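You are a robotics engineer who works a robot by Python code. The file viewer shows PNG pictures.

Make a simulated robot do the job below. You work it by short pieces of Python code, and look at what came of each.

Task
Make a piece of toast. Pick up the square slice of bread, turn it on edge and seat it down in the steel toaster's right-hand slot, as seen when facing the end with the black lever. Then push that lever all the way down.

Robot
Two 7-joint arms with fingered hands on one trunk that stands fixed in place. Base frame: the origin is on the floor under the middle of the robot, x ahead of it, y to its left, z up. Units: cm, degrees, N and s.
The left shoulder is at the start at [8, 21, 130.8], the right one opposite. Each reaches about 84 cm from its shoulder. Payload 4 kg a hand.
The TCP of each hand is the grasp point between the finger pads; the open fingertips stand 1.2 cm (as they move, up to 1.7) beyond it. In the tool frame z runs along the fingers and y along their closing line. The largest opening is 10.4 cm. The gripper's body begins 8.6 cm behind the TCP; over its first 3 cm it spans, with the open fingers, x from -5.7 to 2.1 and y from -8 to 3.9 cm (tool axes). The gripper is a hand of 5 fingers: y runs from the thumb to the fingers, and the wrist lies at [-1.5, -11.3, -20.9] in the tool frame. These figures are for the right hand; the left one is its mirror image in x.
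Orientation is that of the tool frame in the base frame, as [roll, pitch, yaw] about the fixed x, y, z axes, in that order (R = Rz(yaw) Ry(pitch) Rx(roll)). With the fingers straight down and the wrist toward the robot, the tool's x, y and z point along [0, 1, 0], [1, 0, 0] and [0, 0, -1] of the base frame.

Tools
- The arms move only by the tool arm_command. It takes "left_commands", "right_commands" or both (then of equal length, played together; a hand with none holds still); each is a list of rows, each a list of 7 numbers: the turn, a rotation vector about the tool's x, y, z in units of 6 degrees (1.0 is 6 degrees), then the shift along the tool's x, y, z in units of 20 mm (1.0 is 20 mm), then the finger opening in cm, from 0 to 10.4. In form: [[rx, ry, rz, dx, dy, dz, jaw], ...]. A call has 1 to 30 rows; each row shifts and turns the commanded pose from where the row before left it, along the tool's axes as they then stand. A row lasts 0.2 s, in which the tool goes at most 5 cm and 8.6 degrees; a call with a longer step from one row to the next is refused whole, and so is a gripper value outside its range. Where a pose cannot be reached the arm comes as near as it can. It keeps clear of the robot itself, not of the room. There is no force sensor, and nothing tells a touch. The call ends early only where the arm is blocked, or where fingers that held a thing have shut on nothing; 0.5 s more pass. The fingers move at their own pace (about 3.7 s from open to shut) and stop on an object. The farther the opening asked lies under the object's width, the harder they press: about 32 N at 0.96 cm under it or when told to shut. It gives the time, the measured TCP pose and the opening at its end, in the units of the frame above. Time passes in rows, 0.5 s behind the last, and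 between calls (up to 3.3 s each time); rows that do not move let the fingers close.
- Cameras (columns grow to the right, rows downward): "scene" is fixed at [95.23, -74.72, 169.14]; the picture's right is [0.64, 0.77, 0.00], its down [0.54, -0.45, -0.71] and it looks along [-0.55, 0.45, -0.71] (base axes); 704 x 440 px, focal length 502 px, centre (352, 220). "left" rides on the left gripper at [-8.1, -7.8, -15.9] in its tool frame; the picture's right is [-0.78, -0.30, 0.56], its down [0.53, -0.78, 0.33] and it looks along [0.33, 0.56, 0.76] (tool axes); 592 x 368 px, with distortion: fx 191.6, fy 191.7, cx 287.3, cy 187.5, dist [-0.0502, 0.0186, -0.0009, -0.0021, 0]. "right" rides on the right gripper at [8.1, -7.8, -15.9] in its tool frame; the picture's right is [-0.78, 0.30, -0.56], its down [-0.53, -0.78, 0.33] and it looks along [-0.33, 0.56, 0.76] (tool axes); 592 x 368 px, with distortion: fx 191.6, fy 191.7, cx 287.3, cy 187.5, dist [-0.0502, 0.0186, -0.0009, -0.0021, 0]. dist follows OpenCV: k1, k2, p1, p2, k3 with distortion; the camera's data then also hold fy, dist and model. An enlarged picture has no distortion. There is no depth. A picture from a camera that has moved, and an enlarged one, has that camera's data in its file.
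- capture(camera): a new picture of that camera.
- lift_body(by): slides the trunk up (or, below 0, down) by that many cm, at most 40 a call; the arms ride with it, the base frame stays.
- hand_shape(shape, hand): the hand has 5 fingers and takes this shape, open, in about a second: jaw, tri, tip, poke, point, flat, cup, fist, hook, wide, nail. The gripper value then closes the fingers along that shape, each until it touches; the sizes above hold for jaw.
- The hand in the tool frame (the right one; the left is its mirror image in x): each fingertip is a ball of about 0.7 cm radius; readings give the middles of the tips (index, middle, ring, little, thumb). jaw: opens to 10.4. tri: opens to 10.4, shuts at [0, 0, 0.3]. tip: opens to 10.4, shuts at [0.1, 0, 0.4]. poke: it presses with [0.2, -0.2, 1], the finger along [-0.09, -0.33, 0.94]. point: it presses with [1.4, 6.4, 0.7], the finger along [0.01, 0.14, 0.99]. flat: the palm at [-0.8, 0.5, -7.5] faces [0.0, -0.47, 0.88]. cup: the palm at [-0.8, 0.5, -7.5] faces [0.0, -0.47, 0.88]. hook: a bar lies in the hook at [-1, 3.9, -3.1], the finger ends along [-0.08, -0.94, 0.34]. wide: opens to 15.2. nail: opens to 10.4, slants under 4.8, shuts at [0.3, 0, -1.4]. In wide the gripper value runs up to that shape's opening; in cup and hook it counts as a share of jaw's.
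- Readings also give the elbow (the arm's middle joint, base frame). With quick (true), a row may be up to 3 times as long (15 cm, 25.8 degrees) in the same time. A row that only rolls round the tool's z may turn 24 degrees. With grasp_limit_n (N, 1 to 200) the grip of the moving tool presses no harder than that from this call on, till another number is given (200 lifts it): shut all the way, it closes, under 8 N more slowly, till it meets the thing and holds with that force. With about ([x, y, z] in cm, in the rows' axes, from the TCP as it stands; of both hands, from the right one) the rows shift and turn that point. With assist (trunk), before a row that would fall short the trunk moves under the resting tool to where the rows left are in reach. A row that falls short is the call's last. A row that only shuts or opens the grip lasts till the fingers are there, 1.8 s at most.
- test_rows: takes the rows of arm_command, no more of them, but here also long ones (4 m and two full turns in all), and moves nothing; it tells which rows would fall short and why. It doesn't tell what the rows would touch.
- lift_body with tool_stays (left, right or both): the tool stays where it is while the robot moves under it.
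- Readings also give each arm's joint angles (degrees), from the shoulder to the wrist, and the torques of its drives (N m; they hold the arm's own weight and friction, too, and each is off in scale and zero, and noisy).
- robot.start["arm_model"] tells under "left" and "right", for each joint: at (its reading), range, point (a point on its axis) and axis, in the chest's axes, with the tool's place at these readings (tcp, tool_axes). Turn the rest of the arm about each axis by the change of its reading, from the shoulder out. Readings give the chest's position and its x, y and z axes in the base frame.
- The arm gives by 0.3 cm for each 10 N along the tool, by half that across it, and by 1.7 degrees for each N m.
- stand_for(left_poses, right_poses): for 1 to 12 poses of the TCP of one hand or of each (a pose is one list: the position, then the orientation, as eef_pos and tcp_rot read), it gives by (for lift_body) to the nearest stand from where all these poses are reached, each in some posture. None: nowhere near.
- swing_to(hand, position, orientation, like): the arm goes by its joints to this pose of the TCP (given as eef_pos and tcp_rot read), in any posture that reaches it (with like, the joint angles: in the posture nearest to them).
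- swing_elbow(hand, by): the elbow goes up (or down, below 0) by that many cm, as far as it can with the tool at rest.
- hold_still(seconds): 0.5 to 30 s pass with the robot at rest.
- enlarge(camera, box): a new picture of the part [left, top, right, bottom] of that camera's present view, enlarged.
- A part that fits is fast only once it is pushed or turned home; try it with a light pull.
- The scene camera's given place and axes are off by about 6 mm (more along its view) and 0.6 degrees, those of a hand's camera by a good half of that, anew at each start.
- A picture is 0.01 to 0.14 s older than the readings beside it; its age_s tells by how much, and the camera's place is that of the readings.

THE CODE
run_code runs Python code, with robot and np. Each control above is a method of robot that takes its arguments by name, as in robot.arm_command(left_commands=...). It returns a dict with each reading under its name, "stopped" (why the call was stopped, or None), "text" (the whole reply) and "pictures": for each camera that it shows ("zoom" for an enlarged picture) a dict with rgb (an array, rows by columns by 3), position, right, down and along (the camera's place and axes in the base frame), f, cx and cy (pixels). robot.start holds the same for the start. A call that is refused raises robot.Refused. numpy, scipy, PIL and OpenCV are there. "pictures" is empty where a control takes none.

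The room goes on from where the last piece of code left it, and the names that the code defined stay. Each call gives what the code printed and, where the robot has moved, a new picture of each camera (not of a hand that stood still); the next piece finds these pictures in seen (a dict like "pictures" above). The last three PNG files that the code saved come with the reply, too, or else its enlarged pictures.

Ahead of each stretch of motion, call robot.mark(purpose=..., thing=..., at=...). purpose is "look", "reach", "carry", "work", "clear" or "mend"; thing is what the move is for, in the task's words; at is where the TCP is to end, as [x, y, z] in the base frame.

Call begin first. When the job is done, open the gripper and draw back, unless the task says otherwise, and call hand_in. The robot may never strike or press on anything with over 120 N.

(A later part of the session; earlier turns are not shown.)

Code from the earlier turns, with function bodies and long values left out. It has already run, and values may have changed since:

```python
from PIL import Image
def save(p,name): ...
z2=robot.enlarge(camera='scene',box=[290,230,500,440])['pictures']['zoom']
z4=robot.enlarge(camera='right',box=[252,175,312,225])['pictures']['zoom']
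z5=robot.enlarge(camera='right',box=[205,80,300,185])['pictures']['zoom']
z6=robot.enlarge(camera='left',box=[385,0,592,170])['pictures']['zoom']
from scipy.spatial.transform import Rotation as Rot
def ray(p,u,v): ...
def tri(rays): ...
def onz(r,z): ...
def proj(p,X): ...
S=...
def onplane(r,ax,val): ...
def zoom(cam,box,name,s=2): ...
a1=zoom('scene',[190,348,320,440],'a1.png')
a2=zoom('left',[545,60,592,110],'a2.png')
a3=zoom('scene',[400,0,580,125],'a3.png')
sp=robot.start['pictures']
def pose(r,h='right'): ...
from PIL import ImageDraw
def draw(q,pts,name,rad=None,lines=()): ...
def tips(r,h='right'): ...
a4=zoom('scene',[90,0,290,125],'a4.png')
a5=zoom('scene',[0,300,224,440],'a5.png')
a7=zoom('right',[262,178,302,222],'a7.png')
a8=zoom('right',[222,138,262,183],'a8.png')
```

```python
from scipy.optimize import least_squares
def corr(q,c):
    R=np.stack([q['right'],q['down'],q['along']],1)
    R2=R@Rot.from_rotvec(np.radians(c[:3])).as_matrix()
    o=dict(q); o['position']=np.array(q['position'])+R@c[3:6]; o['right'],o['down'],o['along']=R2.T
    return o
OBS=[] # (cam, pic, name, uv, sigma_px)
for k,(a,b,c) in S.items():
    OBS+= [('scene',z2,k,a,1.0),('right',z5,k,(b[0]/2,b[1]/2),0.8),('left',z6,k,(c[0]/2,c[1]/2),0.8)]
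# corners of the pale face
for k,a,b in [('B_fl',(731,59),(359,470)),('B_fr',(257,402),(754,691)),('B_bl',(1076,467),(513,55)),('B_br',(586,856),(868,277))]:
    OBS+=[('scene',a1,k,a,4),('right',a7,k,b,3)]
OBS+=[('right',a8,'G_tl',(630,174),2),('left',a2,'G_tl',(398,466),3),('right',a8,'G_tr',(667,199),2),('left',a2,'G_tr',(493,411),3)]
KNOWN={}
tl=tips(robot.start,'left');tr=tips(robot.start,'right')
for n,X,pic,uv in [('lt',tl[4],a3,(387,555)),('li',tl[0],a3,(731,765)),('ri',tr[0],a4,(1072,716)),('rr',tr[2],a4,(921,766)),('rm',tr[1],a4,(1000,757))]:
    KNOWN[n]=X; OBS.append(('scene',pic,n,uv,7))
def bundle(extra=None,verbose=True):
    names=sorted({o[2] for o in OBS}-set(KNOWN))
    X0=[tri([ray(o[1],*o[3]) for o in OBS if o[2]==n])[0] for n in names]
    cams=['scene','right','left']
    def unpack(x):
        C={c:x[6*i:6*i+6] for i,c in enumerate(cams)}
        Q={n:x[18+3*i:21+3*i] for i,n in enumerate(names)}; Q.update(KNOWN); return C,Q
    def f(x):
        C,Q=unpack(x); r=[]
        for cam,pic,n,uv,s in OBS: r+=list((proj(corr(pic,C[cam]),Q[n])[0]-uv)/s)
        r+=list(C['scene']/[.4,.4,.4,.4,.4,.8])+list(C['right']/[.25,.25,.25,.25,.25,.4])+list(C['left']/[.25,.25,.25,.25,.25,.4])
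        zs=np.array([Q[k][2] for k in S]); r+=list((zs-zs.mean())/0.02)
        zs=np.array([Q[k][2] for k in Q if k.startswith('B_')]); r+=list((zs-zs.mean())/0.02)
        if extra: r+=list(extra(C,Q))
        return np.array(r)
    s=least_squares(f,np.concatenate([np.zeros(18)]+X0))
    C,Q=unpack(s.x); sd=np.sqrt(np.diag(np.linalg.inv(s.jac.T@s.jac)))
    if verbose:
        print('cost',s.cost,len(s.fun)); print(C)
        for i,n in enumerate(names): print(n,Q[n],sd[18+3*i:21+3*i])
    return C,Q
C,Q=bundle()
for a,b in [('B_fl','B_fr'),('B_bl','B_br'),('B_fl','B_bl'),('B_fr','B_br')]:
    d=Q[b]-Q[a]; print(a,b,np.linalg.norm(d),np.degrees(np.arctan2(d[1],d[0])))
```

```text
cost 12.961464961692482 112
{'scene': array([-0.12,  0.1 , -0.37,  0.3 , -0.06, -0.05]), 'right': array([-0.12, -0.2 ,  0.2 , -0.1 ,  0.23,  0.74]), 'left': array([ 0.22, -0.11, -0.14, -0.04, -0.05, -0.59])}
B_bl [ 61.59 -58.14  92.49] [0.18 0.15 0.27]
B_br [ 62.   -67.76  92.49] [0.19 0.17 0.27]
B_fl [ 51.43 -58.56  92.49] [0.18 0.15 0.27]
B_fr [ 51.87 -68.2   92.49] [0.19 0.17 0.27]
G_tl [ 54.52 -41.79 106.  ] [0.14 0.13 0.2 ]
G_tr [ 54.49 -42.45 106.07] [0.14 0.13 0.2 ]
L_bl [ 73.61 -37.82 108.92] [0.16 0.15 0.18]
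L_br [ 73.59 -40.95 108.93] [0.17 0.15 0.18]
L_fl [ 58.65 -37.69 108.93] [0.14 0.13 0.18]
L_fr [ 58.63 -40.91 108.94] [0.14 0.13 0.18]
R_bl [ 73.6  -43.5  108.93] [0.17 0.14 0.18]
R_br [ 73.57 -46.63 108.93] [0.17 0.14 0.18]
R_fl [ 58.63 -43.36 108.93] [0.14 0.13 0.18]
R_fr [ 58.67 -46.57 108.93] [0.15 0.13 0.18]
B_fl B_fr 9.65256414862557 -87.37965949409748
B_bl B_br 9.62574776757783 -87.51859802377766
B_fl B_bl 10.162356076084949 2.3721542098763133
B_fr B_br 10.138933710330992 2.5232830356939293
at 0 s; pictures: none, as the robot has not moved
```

```python
bc=np.mean([Q[k] for k in Q if k.startswith('B_')],0); byaw=2.5
Rb=Rot.from_euler('z',byaw,degrees=True).as_matrix()
print(bc)
def inb(q,cam,uv):
    o,d=ray(corr(q,C[cam]),*uv); return Rb.T@(o-bc),Rb.T@d
for nm,q,cam,uv,ax in [('front bottom',a7,'right',(530,596),0),('left bottom',a7,'right',(408,265),1),('far top',a7,'right',(700,167),0),('right top',a7,'right',(815,485),1),
   ('far bottom',a1,'scene',(850,685),0),('right bottom',a1,'scene',(413,650),1),('left top',a1,'scene',(915,262),1),('front top',a1,'scene',(490,226),0),
   ('L left bottom',a2,'left',(1110,186),1),('L left top',a2,'left',(1140,100),1),('L left bevel',a2,'left',(1140,133),1)]:
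    r=inb(q,cam,uv); print(nm,[round(onz(r,z)[ax],2) for z in [0,-0.1,-0.2,-0.4,-0.8,-1.0,-1.2,-1.4,-1.6]])
AM=robot.start['arm_model']
def fk(h,q):
    m=AM[h]; dq=np.radians(np.array(q)-m['at']); R=np.eye(3); t=np.zeros(3); pts=[]
    for p,a,d in zip(m['point'],m['axis'],dq):
        p=np.array(p);a=np.array(a)/np.linalg.norm(a)
        pts.append(R@p+t)
        Ri=Rot.from_rotvec(a*d).as_matrix(); t=R@(p-Ri@p)+t; R=R@Ri
    return R@np.array(m['tcp'])+t,R@np.array(m['tool_axes']).T,np.array(pts)
def ik(h,p,R,chest,q0,w=0.002):
    lo,hi=np.array(AM[h]['range']).T
    def f(q):
        a,B_,_=fk(h,q); return np.concatenate([a+chest-p,Rot.from_matrix(B_@R.T).as_rotvec()*30,w*(q-q0)])
    s=least_squares(f,np.clip(q0,lo+1,hi-1),bounds=(lo,hi)); return s.x,np.linalg.norm(s.fun[:6])
def Rm(x,y): 
    x=np.array(x,float);y=np.array(y,float);return np.stack([x,y,np.cross(x,y)],1)
def Rz(a): return Rot.from_euler('z',a,degrees=True).as_matrix()
def Rx(a): return Rot.from_euler('x',a,degrees=True).as_matrix()
def Ry(a): return Rot.from_euler('y',a,degrees=True).as_matrix()
def eul(R): return Rot.from_matrix(R).as_euler('xyz',degrees=True)
R0=Rm([0,1,0],[1,0,0])
rng=np.random.default_rng(0)
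def sols(h,p,R,cz,n=14):
    lo,hi=np.array(AM[h]['range']).T; ch=np.array([0.17,-0.16,cz]); out=[]
    for i in range(n):
        q0=np.array(robot.start[h+'_joint angles']) if i==0 else rng.uniform(lo,hi)
        q,e=ik(h,np.array(p),R,ch,q0,w=0.0005)
        if e<0.1 or i==0: print(i,np.round(q),round(e,2),'elbow',fk(h,q)[2][3]+ch)
print('pick'); sols('right',[56.8,-65.8,92.3],Rz(2.5)@R0,115)
print('insert'); sols('right',[65.5,-44.7,111.5],Rx(-88)@R0,115)
```

```text
[ 56.72 -63.17  92.49]
front bottom [np.float64(-5.67), np.float64(-5.62), np.float64(-5.57), np.float64(-5.47), np.float64(-5.27), np.float64(-5.17), np.float64(-5.07), np.float64(-4.97), np.float64(-4.87)]
left bottom [np.float64(5.36), np.float64(5.32), np.float64(5.28), np.float64(5.21), np.float64(5.06), np.float64(4.98), np.float64(4.91), np.float64(4.83), np.float64(4.76)]
far top [np.float64(5.2), np.float64(5.27), np.float64(5.34), np.float64(5.48), np.float64(5.76), np.float64(5.9), np.float64(6.04), np.float64(6.18), np.float64(6.33)]
right top [np.float64(-4.94), np.float64(-5.0), np.float64(-5.05), np.float64(-5.17), np.float64(-5.39), np.float64(-5.51), np.float64(-5.62), np.float64(-5.73), np.float64(-5.85)]
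far bottom [np.float64(5.58), np.float64(5.54), np.float64(5.49), np.float64(5.41), np.float64(5.24), np.float64(5.16), np.float64(5.07), np.float64(4.99), np.float64(4.9)]
right bottom [np.float64(-5.09), np.float64(-5.08), np.float64(-5.07), np.float64(-5.05), np.float64(-5.01), np.float64(-4.99), np.float64(-4.97), np.float64(-4.95), np.float64(-4.93)]
left top [np.float64(4.98), np.float64(5.0), np.float64(5.03), np.float64(5.07), np.float64(5.17), np.float64(5.21), np.float64(5.26), np.float64(5.31), np.float64(5.35)]
front top [np.float64(-5.17), np.float64(-5.22), np.float64(-5.28), np.float64(-5.39), np.float64(-5.62), np.float64(-5.73), np.float64(-5.84), np.float64(-5.96), np.float64(-6.07)]
L left bottom [np.float64(5.71), np.float64(5.63), np.float64(5.54), np.float64(5.37), np.float64(5.02), np.float64(4.85), np.float64(4.67), np.float64(4.5), np.float64(4.33)]
L left top [np.float64(4.73), np.float64(4.65), np.float64(4.56), np.float64(4.38), np.float64(4.02), np.float64(3.85), np.float64(3.67), np.float64(3.49), np.float64(3.31)]
L left bevel [np.float64(5.07), np.float64(4.99), np.float64(4.9), np.float64(4.72), np.float64(4.37), np.float64(4.19), np.float64(4.02), np.float64(3.84), np.float64(3.66)]
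pick
0 [ 52.  87. -47.   2.  78. -68. -60.] 0.16 elbow [ 25.2  -45.39 112.4 ]
insert
0 [ 39.  93. -97.  72.   6. -85.   7.] 0.0 elbow [ 29.9  -41.37 116.73]
2 [ -32.   90.   94.   71.   -8.   14. -172.] 0.0 elbow [ 32.26  -3.31 115.45]
3 [ -32.   90.   94.   71.   -8.   14. -172.] 0.0 elbow [ 32.26  -3.31 115.45]
7 [ -32.   91.   94.   71.   -9.   14. -171.] 0.0 elbow [ 32.26  -3.32 115.58]
8 [ -32.   95.  100.   71.  -30.   15. -155.] 0.0 elbow [ 32.31  -3.62 117.94]
9 [-15. 119. 147.  72.  83. -42.  52.] 0.0 elbow [ 32.08 -13.32 131.23]
10 [-32.  94.  98.  71. 154. -15.  21.] 0.0 elbow [ 32.3   -3.52 117.38]
11 [-32.  87.  88.  72.  13.  14. 172.] 0.0 elbow [ 32.19  -3.31 113.28]
12 [-32.  87.  88.  72.  13.  14. 172.] 0.0 elbow [ 32.19  -3.32 113.25]
13 [-32.  93.  97.  71. 160. -14.  17.] 0.0 elbow [ 32.29  -3.43 116.78]
at 0 s; pictures: none, as the robot has not moved
```

```python
from scipy.spatial.transform import Slerp
from scipy.interpolate import CubicSpline, PchipInterpolator
def ease(s): return s*s*(3-2*s)
def to_rows(p,R,path):
    rows=[]
    for p2,R2,j in path:
        rv=np.degrees(Rot.from_matrix(R.T@R2).as_rotvec()); d=R.T@(p2-p)
        rows.append([*(rv/6),*(d/2),j]); p,R=p2,R2
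    return [[float(round(x,5)) for x in r] for r in rows]
def slerp(Ra,Rb_,s): return Ra@Rot.from_rotvec(Rot.from_matrix(Ra.T@Rb_).as_rotvec()*s).as_matrix()
def bez(pts,s):
    pts=[np.array(p,float) for p in pts]
    while len(pts)>1: pts=[a+(b-a)*s for a,b in zip(pts,pts[1:])]
    return pts[0]
def mkpath(pts,Ra,Rb_,ja,jb,n,rs=(0,1),js=(0,1)):
    out=[]
    for i in range(1,n+1):
        u=i/n; s=0.3*u+0.7*ease(u)
        a=np.clip((u-rs[0])/(rs[1]-rs[0]),0,1); a=0.4*a+0.6*ease(a)
        b=np.clip((u-js[0])/(js[1]-js[0]),0,1)
        out.append((bez(pts,s),slerp(Ra,Rb_,a),ja+(jb-ja)*b))
    return out
def stat(rows):
    r=np.array(rows); return len(r),np.linalg.norm(r[:,:3],axis=1).max()*6,np.linalg.norm(r[:,3:6],axis=1).max()*2
p0,Rs=pose(robot.start)
tilt=2
Rg=Rz(byaw)@Ry(-tilt)@Rm([1,0,0],[0,-1,0]); print(Rg,eul(Rg))
pg=bc+Rb@np.array([-5.25+2.2,0,0]); pg[2]=92.3; print(pg)
path1=mkpath([p0,[48,-61,122],pg+[-0.3,0,9]],Rs,Rg,10.4,10.4,16)
path1+=mkpath([path1[-1][0],pg],Rg,Rg,10.4,10.4,3)
rows=to_rows(p0,Rs,path1); print(stat(rows))
print(robot.test_rows(right_commands=rows)['text'])
Ri=Rx(-86)@R0
pi_=np.array([65.5,-44.9,111.6])
path2=path1+[(pg+[0,0,10],Rg,10.4),(np.array([56,-58,118.]),slerp(Rg,Ri,.4),10.4),(np.array([62,-50,121.]),slerp(Rg,Ri,.8),10.4),(pi_+[0,0,8],Ri,10.4),(pi_,Ri,10.4)]
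t=robot.test_rows(right_commands=to_rows(p0,Rs,path2)); print(t)
ch=np.array(robot.start['chest position'])
q=np.array(robot.start['right_joint angles'])
for p,R,j in path2:
    q,e=ik('right',p,R,ch,q); pts=fk('right',q)[2]+ch; print(p,np.round(q),round(e,2),pts[3],pts[5])
sc=corr(sp['scene'],C['scene']); lc=corr(sp['left'],C['left'])
print('kettle knob',tri([ray(sc,673,211),ray(lc,241,74)]), onz(ray(sc,527,320),91.2), onz(ray(sc,600,395),91.2))
```

```text
[[ 1.    0.04  0.03]
 [ 0.04 -1.    0.  ]
 [ 0.03  0.   -1.  ]] [180.   -2.    2.5]
[ 53.68 -63.3   92.3 ]
(19, np.float64(7.085072537949063), np.float64(3.9355092958853497))
every row is in reach
right fingertips at the last pose, as now bent (base frame): [[54.5, -68.9, 92.3], [52.8, -69.1, 92.1], [51.1, -69.2, 92.5], [49.5, -69.0, 94.3], [53.4, -57.3, 92.3]]
{'stopped': None, 'text': 'every row is in reach\nright fingertips at the last pose, as now bent (base frame): [[71.3, -45.0, 111.2], [71.4, -45.2, 112.9], [71.4, -44.9, 114.6], [71.2, -43.1, 116.2], [59.6, -44.9, 111.8]]', 'every row is in reach': '', 'right fingertips at the last pose, as now bent (base frame)': [[71.3, -45.0, 111.2], [71.4, -45.2, 112.9], [71.4, -44.9, 114.6], [71.2, -43.1, 116.2], [59.6, -44.9, 111.8]], 'pictures': {}}
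[ 31.9  -47.93 129.74] [  97.   84.  -35.   98.   90. -108.    0.] 0.0 [  3.41 -50.26 125.91] [ 20.47 -48.93 150.64]
[ 33.24 -49.01 129.02] [  96.   83.  -37.   97.   86. -106.    2.] 0.0 [  3.84 -50.3  125.78] [ 21.75 -49.27 149.91]
[ 34.94 -50.37 128.02] [  94.   83.  -40.   96.   81. -104.    5.] 0.0 [  4.45 -50.35 125.59] [ 23.43 -49.69 148.89]
[ 36.87 -51.9  126.74] [  93.   82.  -43.   94.   76. -101.    9.] 0.0 [  5.25 -50.38 125.33] [ 25.45 -50.15 147.59]
[ 38.95 -53.51 125.17] [ 90.  81. -46.  92.  70. -98.  13.] 0.0 [  6.24 -50.39 124.99] [ 27.74 -50.59 146.01]
[ 41.06 -55.14 123.32] [ 88.  80. -49.  90.  64. -95.  18.] 0.0 [  7.41 -50.35 124.56] [ 30.22 -50.97 144.14]
[ 43.13 -56.69 121.21] [ 85.  79. -53.  87.  58. -92.  24.] 0.0 [  8.75 -50.23 124.05] [ 32.83 -51.29 142.02]
[ 45.09 -58.12 118.87] [ 82.  78. -56.  83.  51. -89.  31.] 0.0 [ 10.22 -50.01 123.46] [ 35.49 -51.54 139.68]
[ 46.89 -59.4  116.35] [ 79.  76. -59.  79.  45. -87.  38.] 0.0 [ 11.78 -49.67 122.82] [ 38.13 -51.72 137.16]
[ 48.49 -60.48 113.73] [ 76.  75. -61.  75.  40. -86.  44.] 0.0 [ 13.39 -49.21 122.15] [ 40.67 -51.84 134.53]
[ 49.86 -61.37 111.08] [ 72.  74. -63.  70.  35. -84.  51.] 0.0 [ 15.02 -48.64 121.51] [ 43.05 -51.93 131.89]
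[ 51.   -62.06 108.51] [ 69.  72. -64.  65.  32. -83.  58.] 0.0 [ 16.6  -47.98 120.94] [ 45.2  -51.98 129.32]
[ 51.91 -62.58 106.12] [ 65.  71. -65.  59.  29. -82.  63.] 0.0 [ 18.1  -47.27 120.46] [ 47.07 -52.01 126.94]
[ 52.6  -62.94 104.04] [ 62.  71. -65.  54.  26. -81.  68.] 0.0 [ 19.45 -46.56 120.11] [ 48.63 -52.04 124.87]
[ 53.08 -63.17 102.39] [ 59.  70. -66.  50.  25. -80.  72.] 0.0 [ 20.58 -45.92 119.89] [ 49.83 -52.05 123.23]
[ 53.38 -63.3  101.3 ] [ 57.  70. -66.  46.  24. -80.  75.] 0.0 [ 21.41 -45.44 119.78] [ 50.65 -52.05 122.15]
[ 53.46 -63.3   98.77] [ 57.  68. -67.  44.  23. -76.  76.] 0.0 [ 21.53 -44.94 118.87] [ 50.73 -52.05 119.61]
[ 53.59 -63.3   94.83] [ 55.  65. -67.  39.  22. -71.  77.] 0.0 [ 21.95 -44.03 117.63] [ 50.86 -52.05 115.68]
[ 53.68 -63.3   92.3 ] [ 53.  64. -68.  35.  21. -67.  78.] 0.0 [ 22.42 -43.34 116.96] [ 50.95 -52.05 113.15]
[ 53.68 -63.3  102.3 ] [ 57.  71. -65.  46.  25. -80.  74.] 0.0 [ 21.74 -45.49 120.32] [ 50.95 -52.05 123.15]
[ 56. -58. 118.] [ 51.  86. -80.  61.  19. -94.  50.] 0.0 [ 25.09 -45.48 128.32] [ 54.18 -38.96 132.23]
[ 62. -50. 121.] [ 42.  90. -98.  68.  11. -89.  28.] 0.0 [ 28.74 -42.62 130.92] [ 54.76 -28.09 126.99]
[ 65.5 -44.9 119.6] [  37.   89. -107.   69.    7.  -83.   18.] 0.0 [ 30.55 -40.72 131.07] [ 54.15 -24.14 122.56]
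[ 65.5 -44.9 111.6] [  35.   81. -112.   63.    1.  -82.   26.] 0.0 [ 31.26 -39.42 126.66] [ 54.15 -24.14 114.56]
kettle knob (array([ 85.44,  -9.14, 122.07]), array([0.23, 0.23])) [ 75.92 -16.32  91.2 ] [ 92.38 -18.97  91.2 ]
at 0 s; pictures: scene
```

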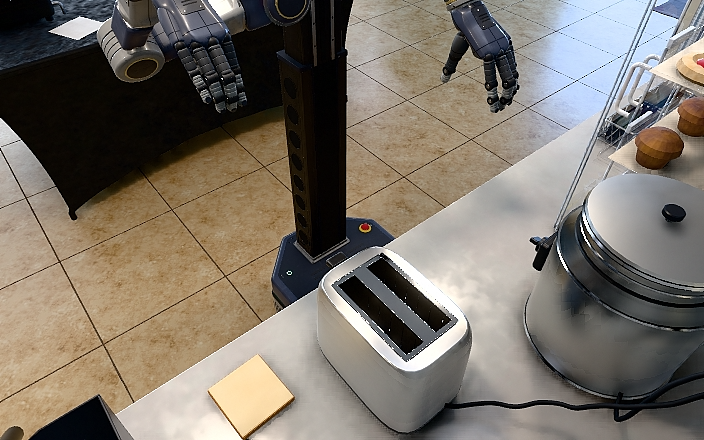

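```python
LOG=[]
cmd={'p':p0.copy(),'R':Rs.copy(),'j':10.4}
def show(r):
    print(r['stopped'],'t',r['time'],r['right_eef_pos'],r['right_tcp_rot'],'w',r['right_gripper_width']); print(' q',r['right_joint angles'],'tq',r['right_joint torques'],'elbow',r['right_elbow'],'chest',r['chest position']); print(' tips',r['right_fingertips'])
    print(' cmd',cmd['p'],eul(cmd['R']))
def go(path,**kw):
    rows=to_rows(cmd['p'],cmd['R'],path); print(stat(rows))
    r=robot.arm_command(right_commands=rows,**kw)
    cmd['p'],cmd['R'],cmd['j']=path[-1]; LOG.append(r); show(r); return r
robot.mark(purpose='reach',thing='square slice of bread',at=[float(x) for x in pg])
r=robot.hand_shape(shape='wide',hand='right'); show(r)
r1=go(mkpath([p0,[48,-61,122],pg+[-0.3,0,8]],Rs,Rg,12.4,12.4,16))
print(r1['text'])
```

```text
None t 0.9 [30.98, -47.2, 130.2] [-179.9, -0.1, 90.0] w 15.13
 q [97.3, 84.4, -32.7, 98.4, 93.0, -110.4, -0.2] tq [1.68, 13.15, 2.63, 0.5, -0.05, 0.71, -0.09] elbow [3.18, -50.15, 126.28] chest [0.16, -0.16, 130.74]
 tips [[0.64, 8.12, -1.31], [-1.15, 8.22, -1.16], [-2.86, 8.18, -1.73], [-4.37, 7.33, -3.24], [-0.07, -8.38, -1.33]]
 cmd [ 31.   -47.2  130.18] [180.   -0.1  90. ]
(16, np.float64(7.085072537949063), np.float64(3.4266813173097965))
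None t 5.3 [53.38, -63.12, 100.58] [-179.8, -2.0, 2.4] w 12.37
 q [58.2, 68.5, -64.9, 48.5, 22.7, -80.2, 75.0] tq [1.5, 18.27, 1.81, 3.78, -1.14, 0.22, -0.09] elbow [20.91, -45.47, 118.88] chest [0.37, -0.2, 130.8]
 tips [[0.59, 6.91, -0.29], [-1.03, 6.98, -0.14], [-2.83, 7.05, -0.61], [-4.26, 6.56, -2.69], [0.0, -6.98, -0.38]]
 cmd [ 53.38 -63.3  100.3 ] [180.   -2.    2.5]
time: 5.3
left_eef_pos: [48.55, -8.99, 123.18]
left_tcp_rot: [-179.9, -0.1, 90.0]
left_gripper_width: 10.38
left_shape: jaw
left_fingertips: [[-0.55, 5.75, 0.3], [1.08, 5.91, 0.44], [2.72, 5.96, 0.03], [4.27, 5.73, -1.95], [0.02, -5.94, 0.22]]
left_joint angles: [-1.0, 109.1, -83.6, 81.9, -108.7, 94.2, -98.8]
left_joint torques: [0.24, 12.23, 4.56, -2.16, -0.76, -0.21, -0.05]
left_elbow: [36.33, 22.42, 140.62]
right_eef_pos: [53.38, -63.12, 100.58]
right_tcp_rot: [-179.8, -2.0, 2.4]
right_gripper_width: 12.37
right_shape: wide
right_fingertips: [[0.59, 6.91, -0.29], [-1.03, 6.98, -0.14], [-2.83, 7.05, -0.61], [-4.26, 6.56, -2.69], [0.0, -6.98, -0.38]]
right_joint angles: [58.2, 68.5, -64.9, 48.5, 22.7, -80.2, 75.0]
right_joint torques: [1.5, 18.27, 1.81, 3.78, -1.14, 0.22, -0.09]
right_elbow: [20.91, -45.47, 118.88]
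right joints allow a turn about the tool's z of: [30.0, -110.0]
trunk travel left (down, up): [-68.3, 15.7]
chest position: [0.37, -0.2, 130.8]
chest axes: [[1.0, 0.0, -0.0028], [0.0, 1.0, 0.0017], [0.0028, -0.0017, 1.0]]
at 5 s; pictures: scene, right
```

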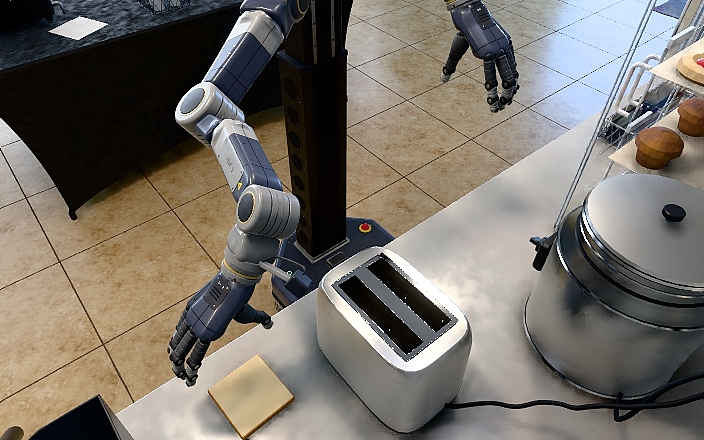

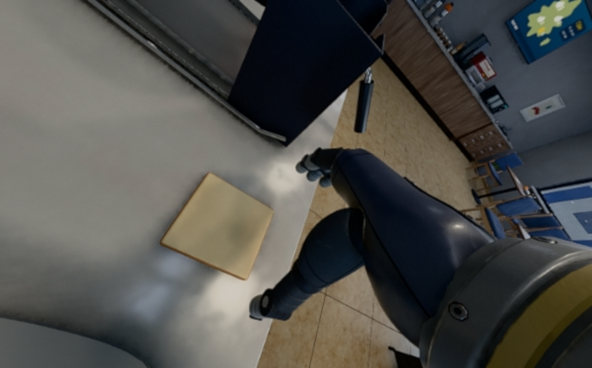

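```python
b1=zoom('right',[150,160,290,290],'b1.png')
b2=zoom('scene',[200,170,360,340],'b2.png')
b3=zoom('scene',[150,280,310,400],'b3.png')
draw(corr(b3,C['scene']),tips(r1),'b3.png',0.7)
p,R=pose(r1)
draw(corr(b2,C['scene']),[p+R@np.array([8.1,-7.8,-15.9]),p+R@np.array([-1.5,-11.3,-20.9])],'b2.png',1)
```

```text
at 5 s; pictures: b1.png, b3.png, b2.png
```

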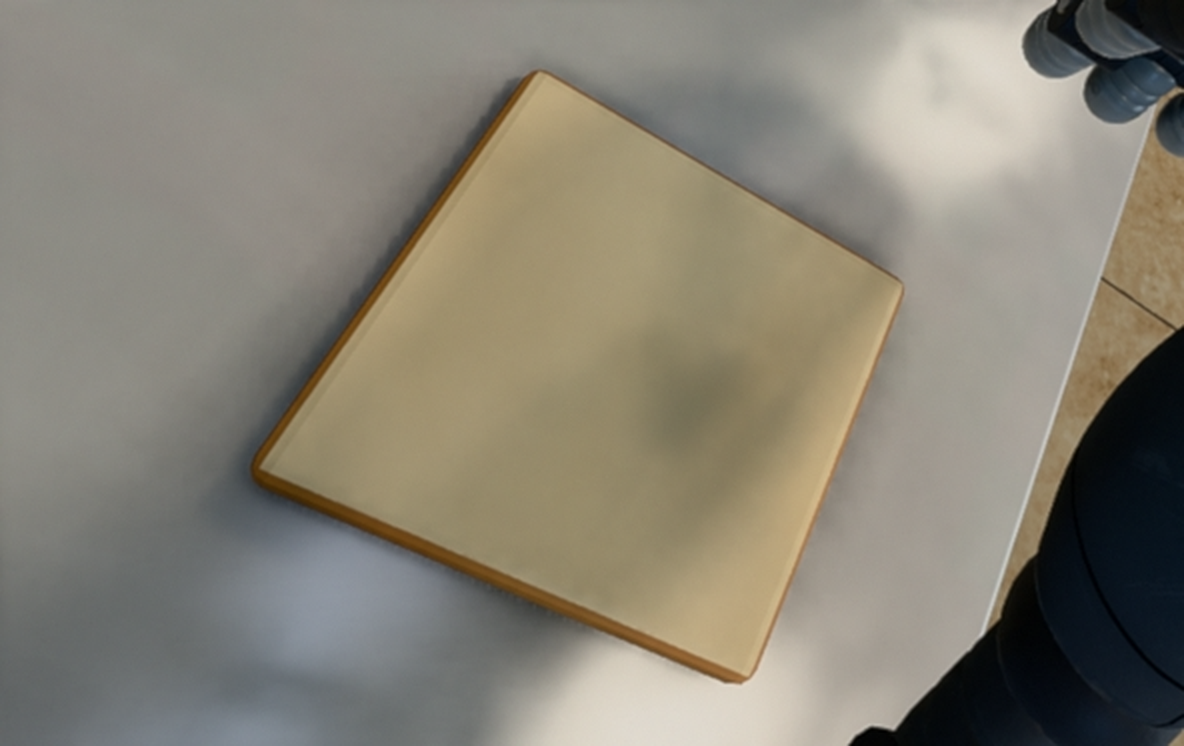

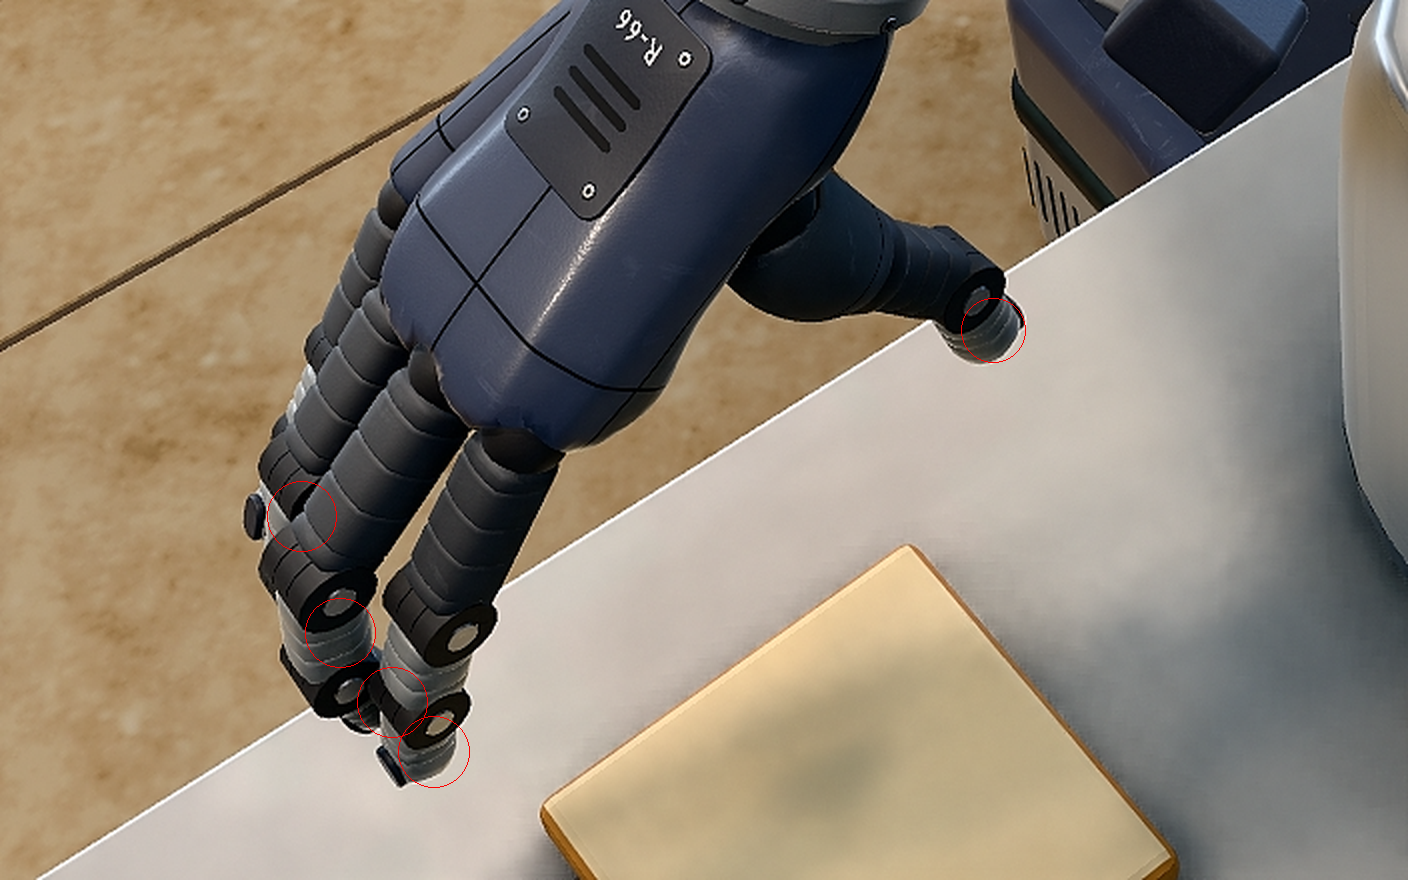

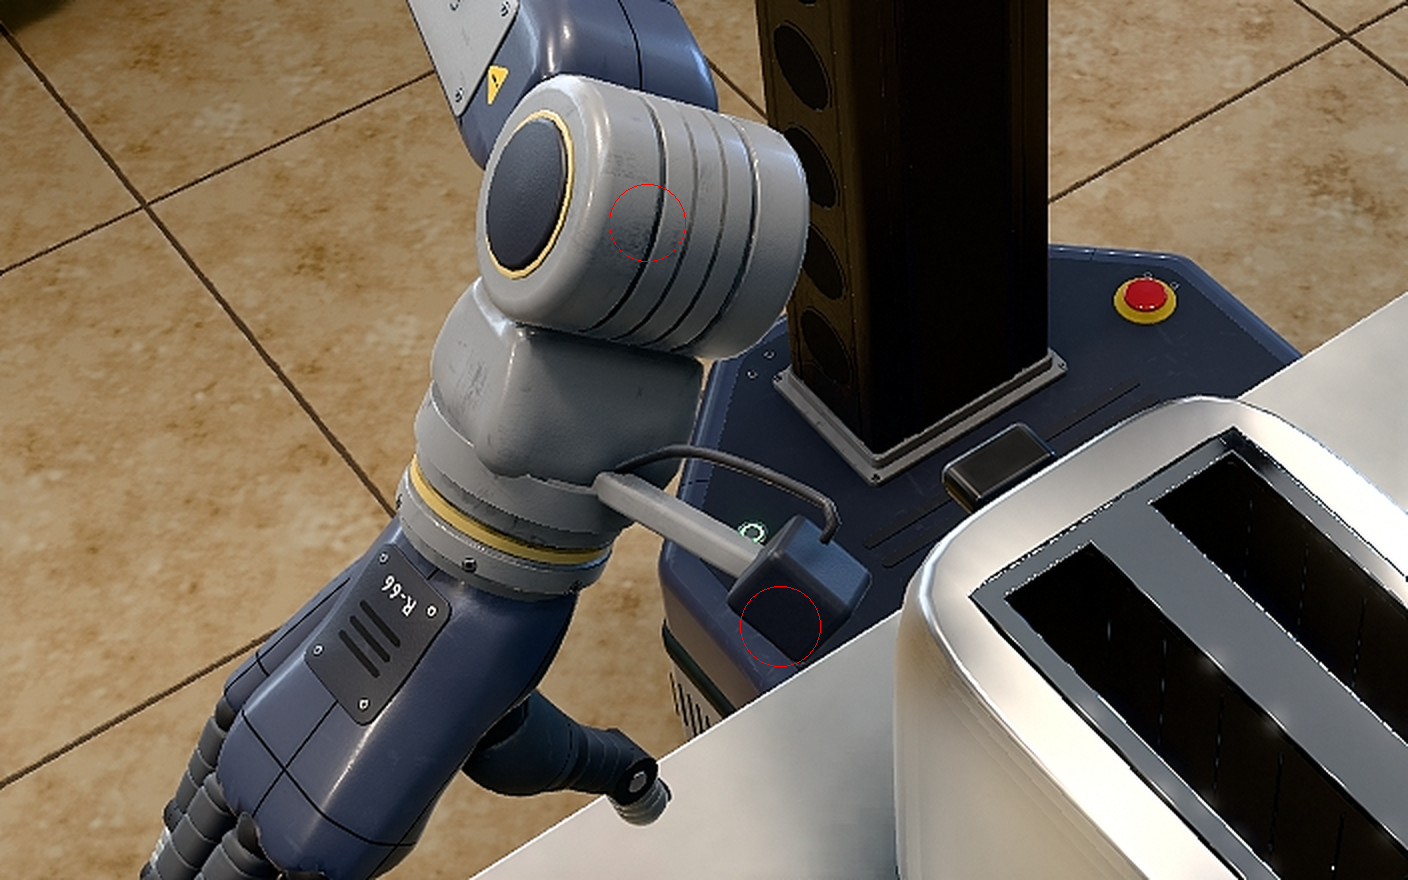

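```python
for k,uv in [('B_br',(538,70)),('B_fr',(904,285)),('B_fl',(749,680)),('B_bl',(259,468))]:
    OBS.append(('right',b1,k,uv,2.5))
t1=tips(r1)
for n,X,cam,pic,uv,s in [('t1',t1[4],'scene',b3,(984,331),6),('i1',t1[0],'scene',b3,(421,748),6),('i1',t1[0],'right',b1,(1057,42),6),('m1',t1[1],'right',b1,(1118,90),6)]:
    KNOWN[n]=X; OBS.append((cam,pic,n,uv,s))
C,Q=bundle()
for cam,pic,n,uv,s in OBS[24:]: print(cam,n,proj(corr(pic,C[cam]),Q[n])[0]-uv)
bc=np.mean([Q[k] for k in Q if k.startswith('B_')],0); print(bc)
for a,b in [('B_fl','B_fr'),('B_bl','B_br'),('B_fl','B_bl'),('B_fr','B_br')]:
    d=Q[b]-Q[a]; print(a,b,np.linalg.norm(d),np.degrees(np.arctan2(d[1],d[0])))
for z in [90.5,91,91.5]:
    print(z,[onz(ray(corr(q,C[c]),*uv),z)[:2] for q,c,uv in [(a5,'scene',(728,718)),(a5,'scene',(1406,295)),(z4,'right',(0,533/2)),(z4,'right',(186,372.5)),(b1,'right',(985,630)),(b1,'right',(1150,118))]])
b4=zoom('right',[240,140,345,330],'b4.png')
draw(corr(b4,C['right']),t1,'b4.png',0.7)
```

```text
cost 19.44131992993984 128
{'scene': array([-0.2 ,  0.17, -0.68,  0.34, -0.17, -0.07]), 'right': array([ 0.12, -0.41,  0.1 ,  0.19,  0.11,  0.98]), 'left': array([ 0.12, -0.14, -0.32, -0.1 , -0.24, -0.56])}
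B_bl [ 61.89 -57.99  92.6 ] [0.07 0.07 0.12]
B_br [ 62.37 -67.57  92.6 ] [0.07 0.07 0.12]
B_fl [ 51.81 -58.45  92.6 ] [0.07 0.06 0.12]
B_fr [ 52.28 -68.05  92.6 ] [0.06 0.06 0.12]
G_tl [ 54.74 -41.76 106.18] [0.07 0.07 0.12]
G_tr [ 54.72 -42.41 106.25] [0.07 0.07 0.12]
L_bl [ 73.76 -37.72 109.1 ] [0.09 0.1  0.1 ]
L_br [ 73.75 -40.84 109.1 ] [0.09 0.1  0.1 ]
L_fl [ 58.85 -37.65 109.1 ] [0.07 0.08 0.1 ]
L_fr [ 58.83 -40.86 109.11] [0.07 0.07 0.1 ]
R_bl [ 73.76 -43.38 109.1 ] [0.09 0.09 0.1 ]
R_br [ 73.75 -46.51 109.11] [0.09 0.09 0.1 ]
R_fl [ 58.84 -43.3  109.1 ] [0.07 0.07 0.1 ]
R_fr [ 58.89 -46.51 109.1 ] [0.07 0.07 0.1 ]
scene B_fl [0.16 1.34]
right B_fl [-0.07 -1.13]
scene B_fr [-1.9  -0.05]
right B_fr [-1.3  -2.63]
scene B_bl [-0.34  0.6 ]
right B_bl [-0.76  1.4 ]
scene B_br [3.4  1.29]
right B_br [-0.25  0.79]
right G_tl [-0.34  0.22]
left G_tl [-0.13 -0.52]
right G_tr [ 0.04 -0.03]
left G_tr [0.01 0.06]
scene lt [-0.85  2.4 ]
scene li [-4.07  0.35]
scene ri [-4.25 -1.54]
scene rr [-0.49 -2.19]
scene rm [-2.13 -3.56]
right B_br [ 1.41 -0.36]
right B_fr [ 1.67 -0.44]
right B_fl [1.18 0.34]
right B_bl [-0.64 -0.11]
scene t1 [-0.92 -4.41]
scene i1 [ 0.05 -2.8 ]
right i1 [-0.68  3.88]
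right m1 [-5.89  1.01]
[ 57.08 -63.02  92.6 ]
B_fl B_fr 9.612674217333383 -87.19964416387121
B_bl B_br 9.585137944413752 -87.11275030199744
B_fl B_bl 10.09026695491816 2.604423947232085
B_fr B_br 10.104747149859255 2.7609030456595014
90.5 [array([ 45.55, -81.2 ]), array([ 45.59, -61.93]), array([ 46.7 , -52.05]), array([ 46.75, -61.47]), array([ 45.78, -62.1 ]), array([ 45.91, -79.83])]
91 [array([ 45.87, -81.15]), array([ 45.9 , -62.01]), array([ 46.49, -51.94]), array([ 46.54, -61.28]), array([ 46.06, -61.97]), array([ 46.19, -79.35])]
91.5 [array([ 46.19, -81.11]), array([ 46.22, -62.09]), array([ 46.29, -51.83]), array([ 46.34, -61.08]), array([ 46.34, -61.85]), array([ 46.47, -78.88])]
at 5 s; pictures: b4.png
```

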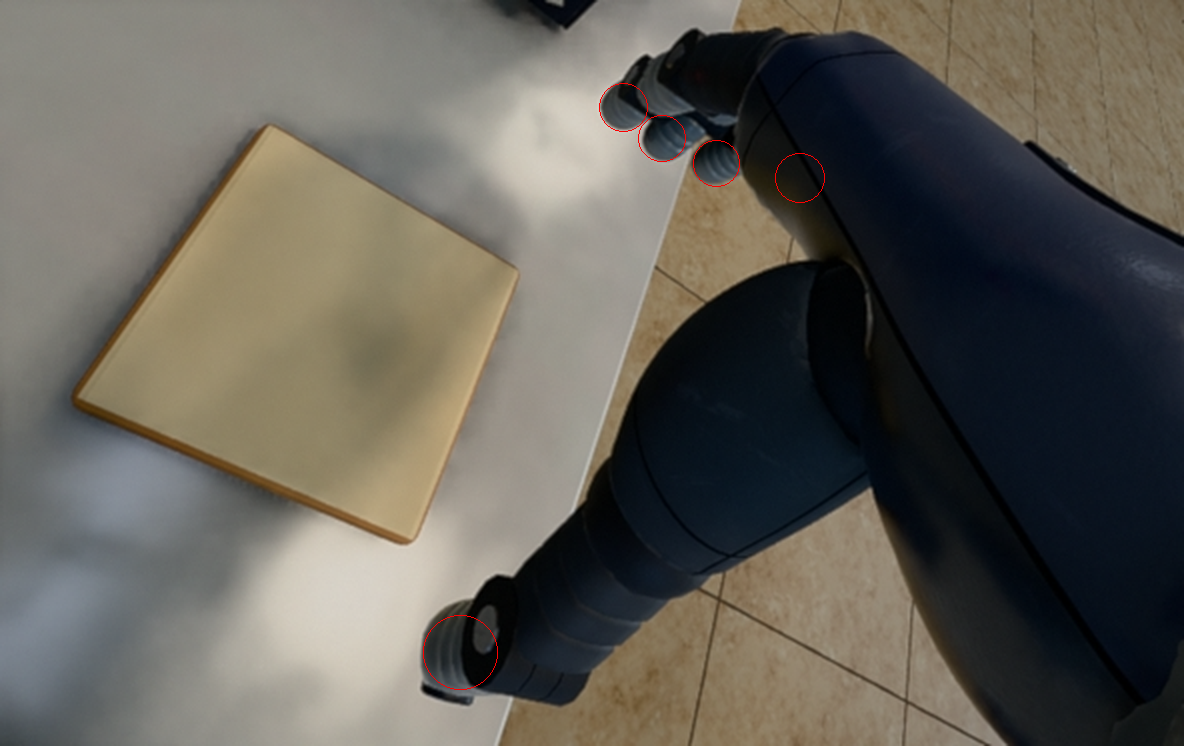

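```python
byaw=2.75; Rb=Rz(byaw)
Rg=Rz(byaw)@Ry(-1)@Rm([1,0,0],[0,-1,0])
pg=bc+Rb@np.array([-5.25+2.1,0,0]); pg[2]=92.55
def sync(r):
    cmd['p'],cmd['R']=pose(r)
print(robot.test_rows(right_commands=[[0,0,0,0,0,0,12.4]])['text']); print(tips(r1))
sync(r1)
robot.mark(purpose='reach',thing='square slice of bread',at=[float(x) for x in pg])
r2=go(mkpath([cmd['p'],pg+[0,0,3],pg],cmd['R'],Rg,12.4,11.4,7,js=(0,.4)))
c1=zoom('right',[130,120,370,368],'c1.png'); c2=zoom('scene',[170,320,330,440],'c2.png')
draw(corr(c1,C['right']),tips(r2),'c1.png',0.7,lines=[[Q[k] for k in ['B_fl','B_fr','B_br','B_bl','B_fl']]])
print(tips(r2))
```

```text
every row is in reach
right fingertips at the last pose, as now bent (base frame): [[54.2, -70.0, 100.9], [52.5, -70.2, 100.7], [50.8, -70.3, 101.1], [49.2, -69.9, 103.0], [53.0, -56.2, 101.0]]
[[ 54.25 -70.   100.87]
 [ 52.64 -70.14 100.66]
 [ 50.83 -70.29 101.07]
 [ 49.31 -69.87 103.1 ]
 [ 53.07 -56.15 100.98]]
(7, np.float64(0.19899583211715766), np.float64(1.5835612686599783))
None t 7.3 [53.84, -63.21, 92.51] [179.7, -1.0, 2.9] w 11.31
 q [53.4, 63.9, -67.6, 37.1, 20.5, -69.2, 77.9] tq [1.59, 18.82, 1.32, 3.97, -1.16, 0.17, -0.1] elbow [22.24, -43.62, 116.65] chest [0.3, -0.13, 130.75]
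 tips [[0.6, 6.49, 0.08], [-1.1, 6.35, 0.06], [-2.67, 6.38, -0.32], [-4.23, 6.1, -2.29], [-0.02, -6.35, -0.03]]
 cmd [ 53.94 -63.17  92.55] [180.    -1.     2.75]
[[ 54.77 -69.66  92.47]
 [ 53.06 -69.61  92.46]
 [ 51.49 -69.72  92.82]
 [ 49.88 -69.51  94.76]
 [ 53.5  -56.87  92.51]]
at 7 s; pictures: scene, right, c2.png, c1.png
```

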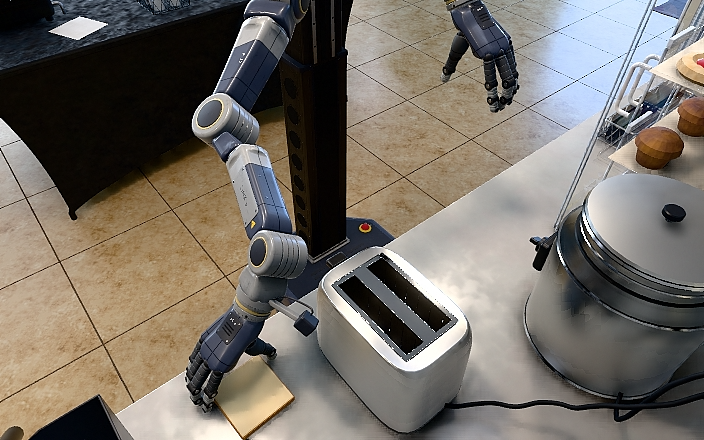

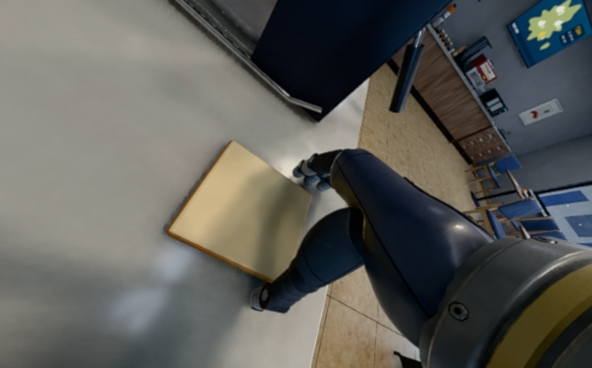

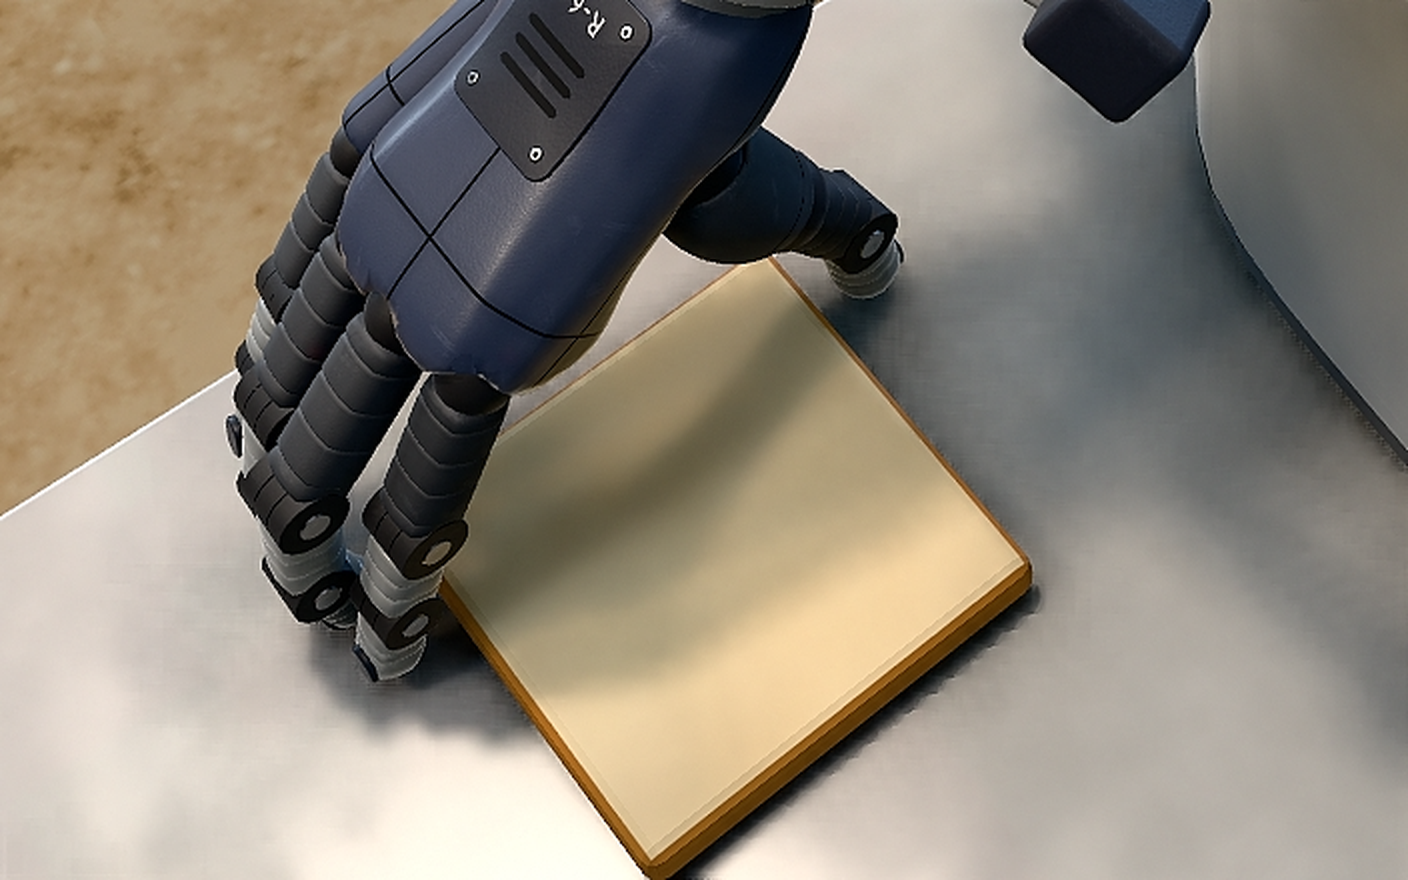

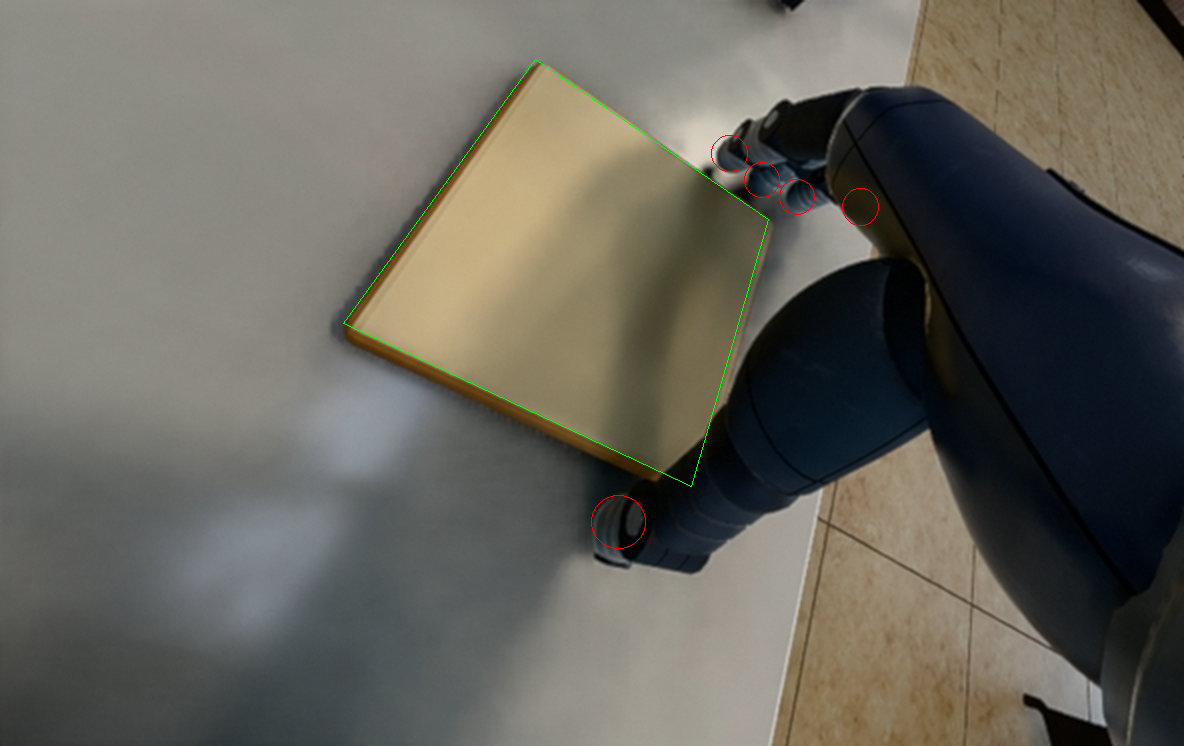

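```python
c3=zoom('right',[160,132,325,290],'c3.png')
c4=zoom('right',[278,150,338,205],'c4.png')
c5=zoom('left',[545,40,592,110],'c5.png')
```

```text
at 7 s; pictures: c3.png, c4.png, c5.png
```

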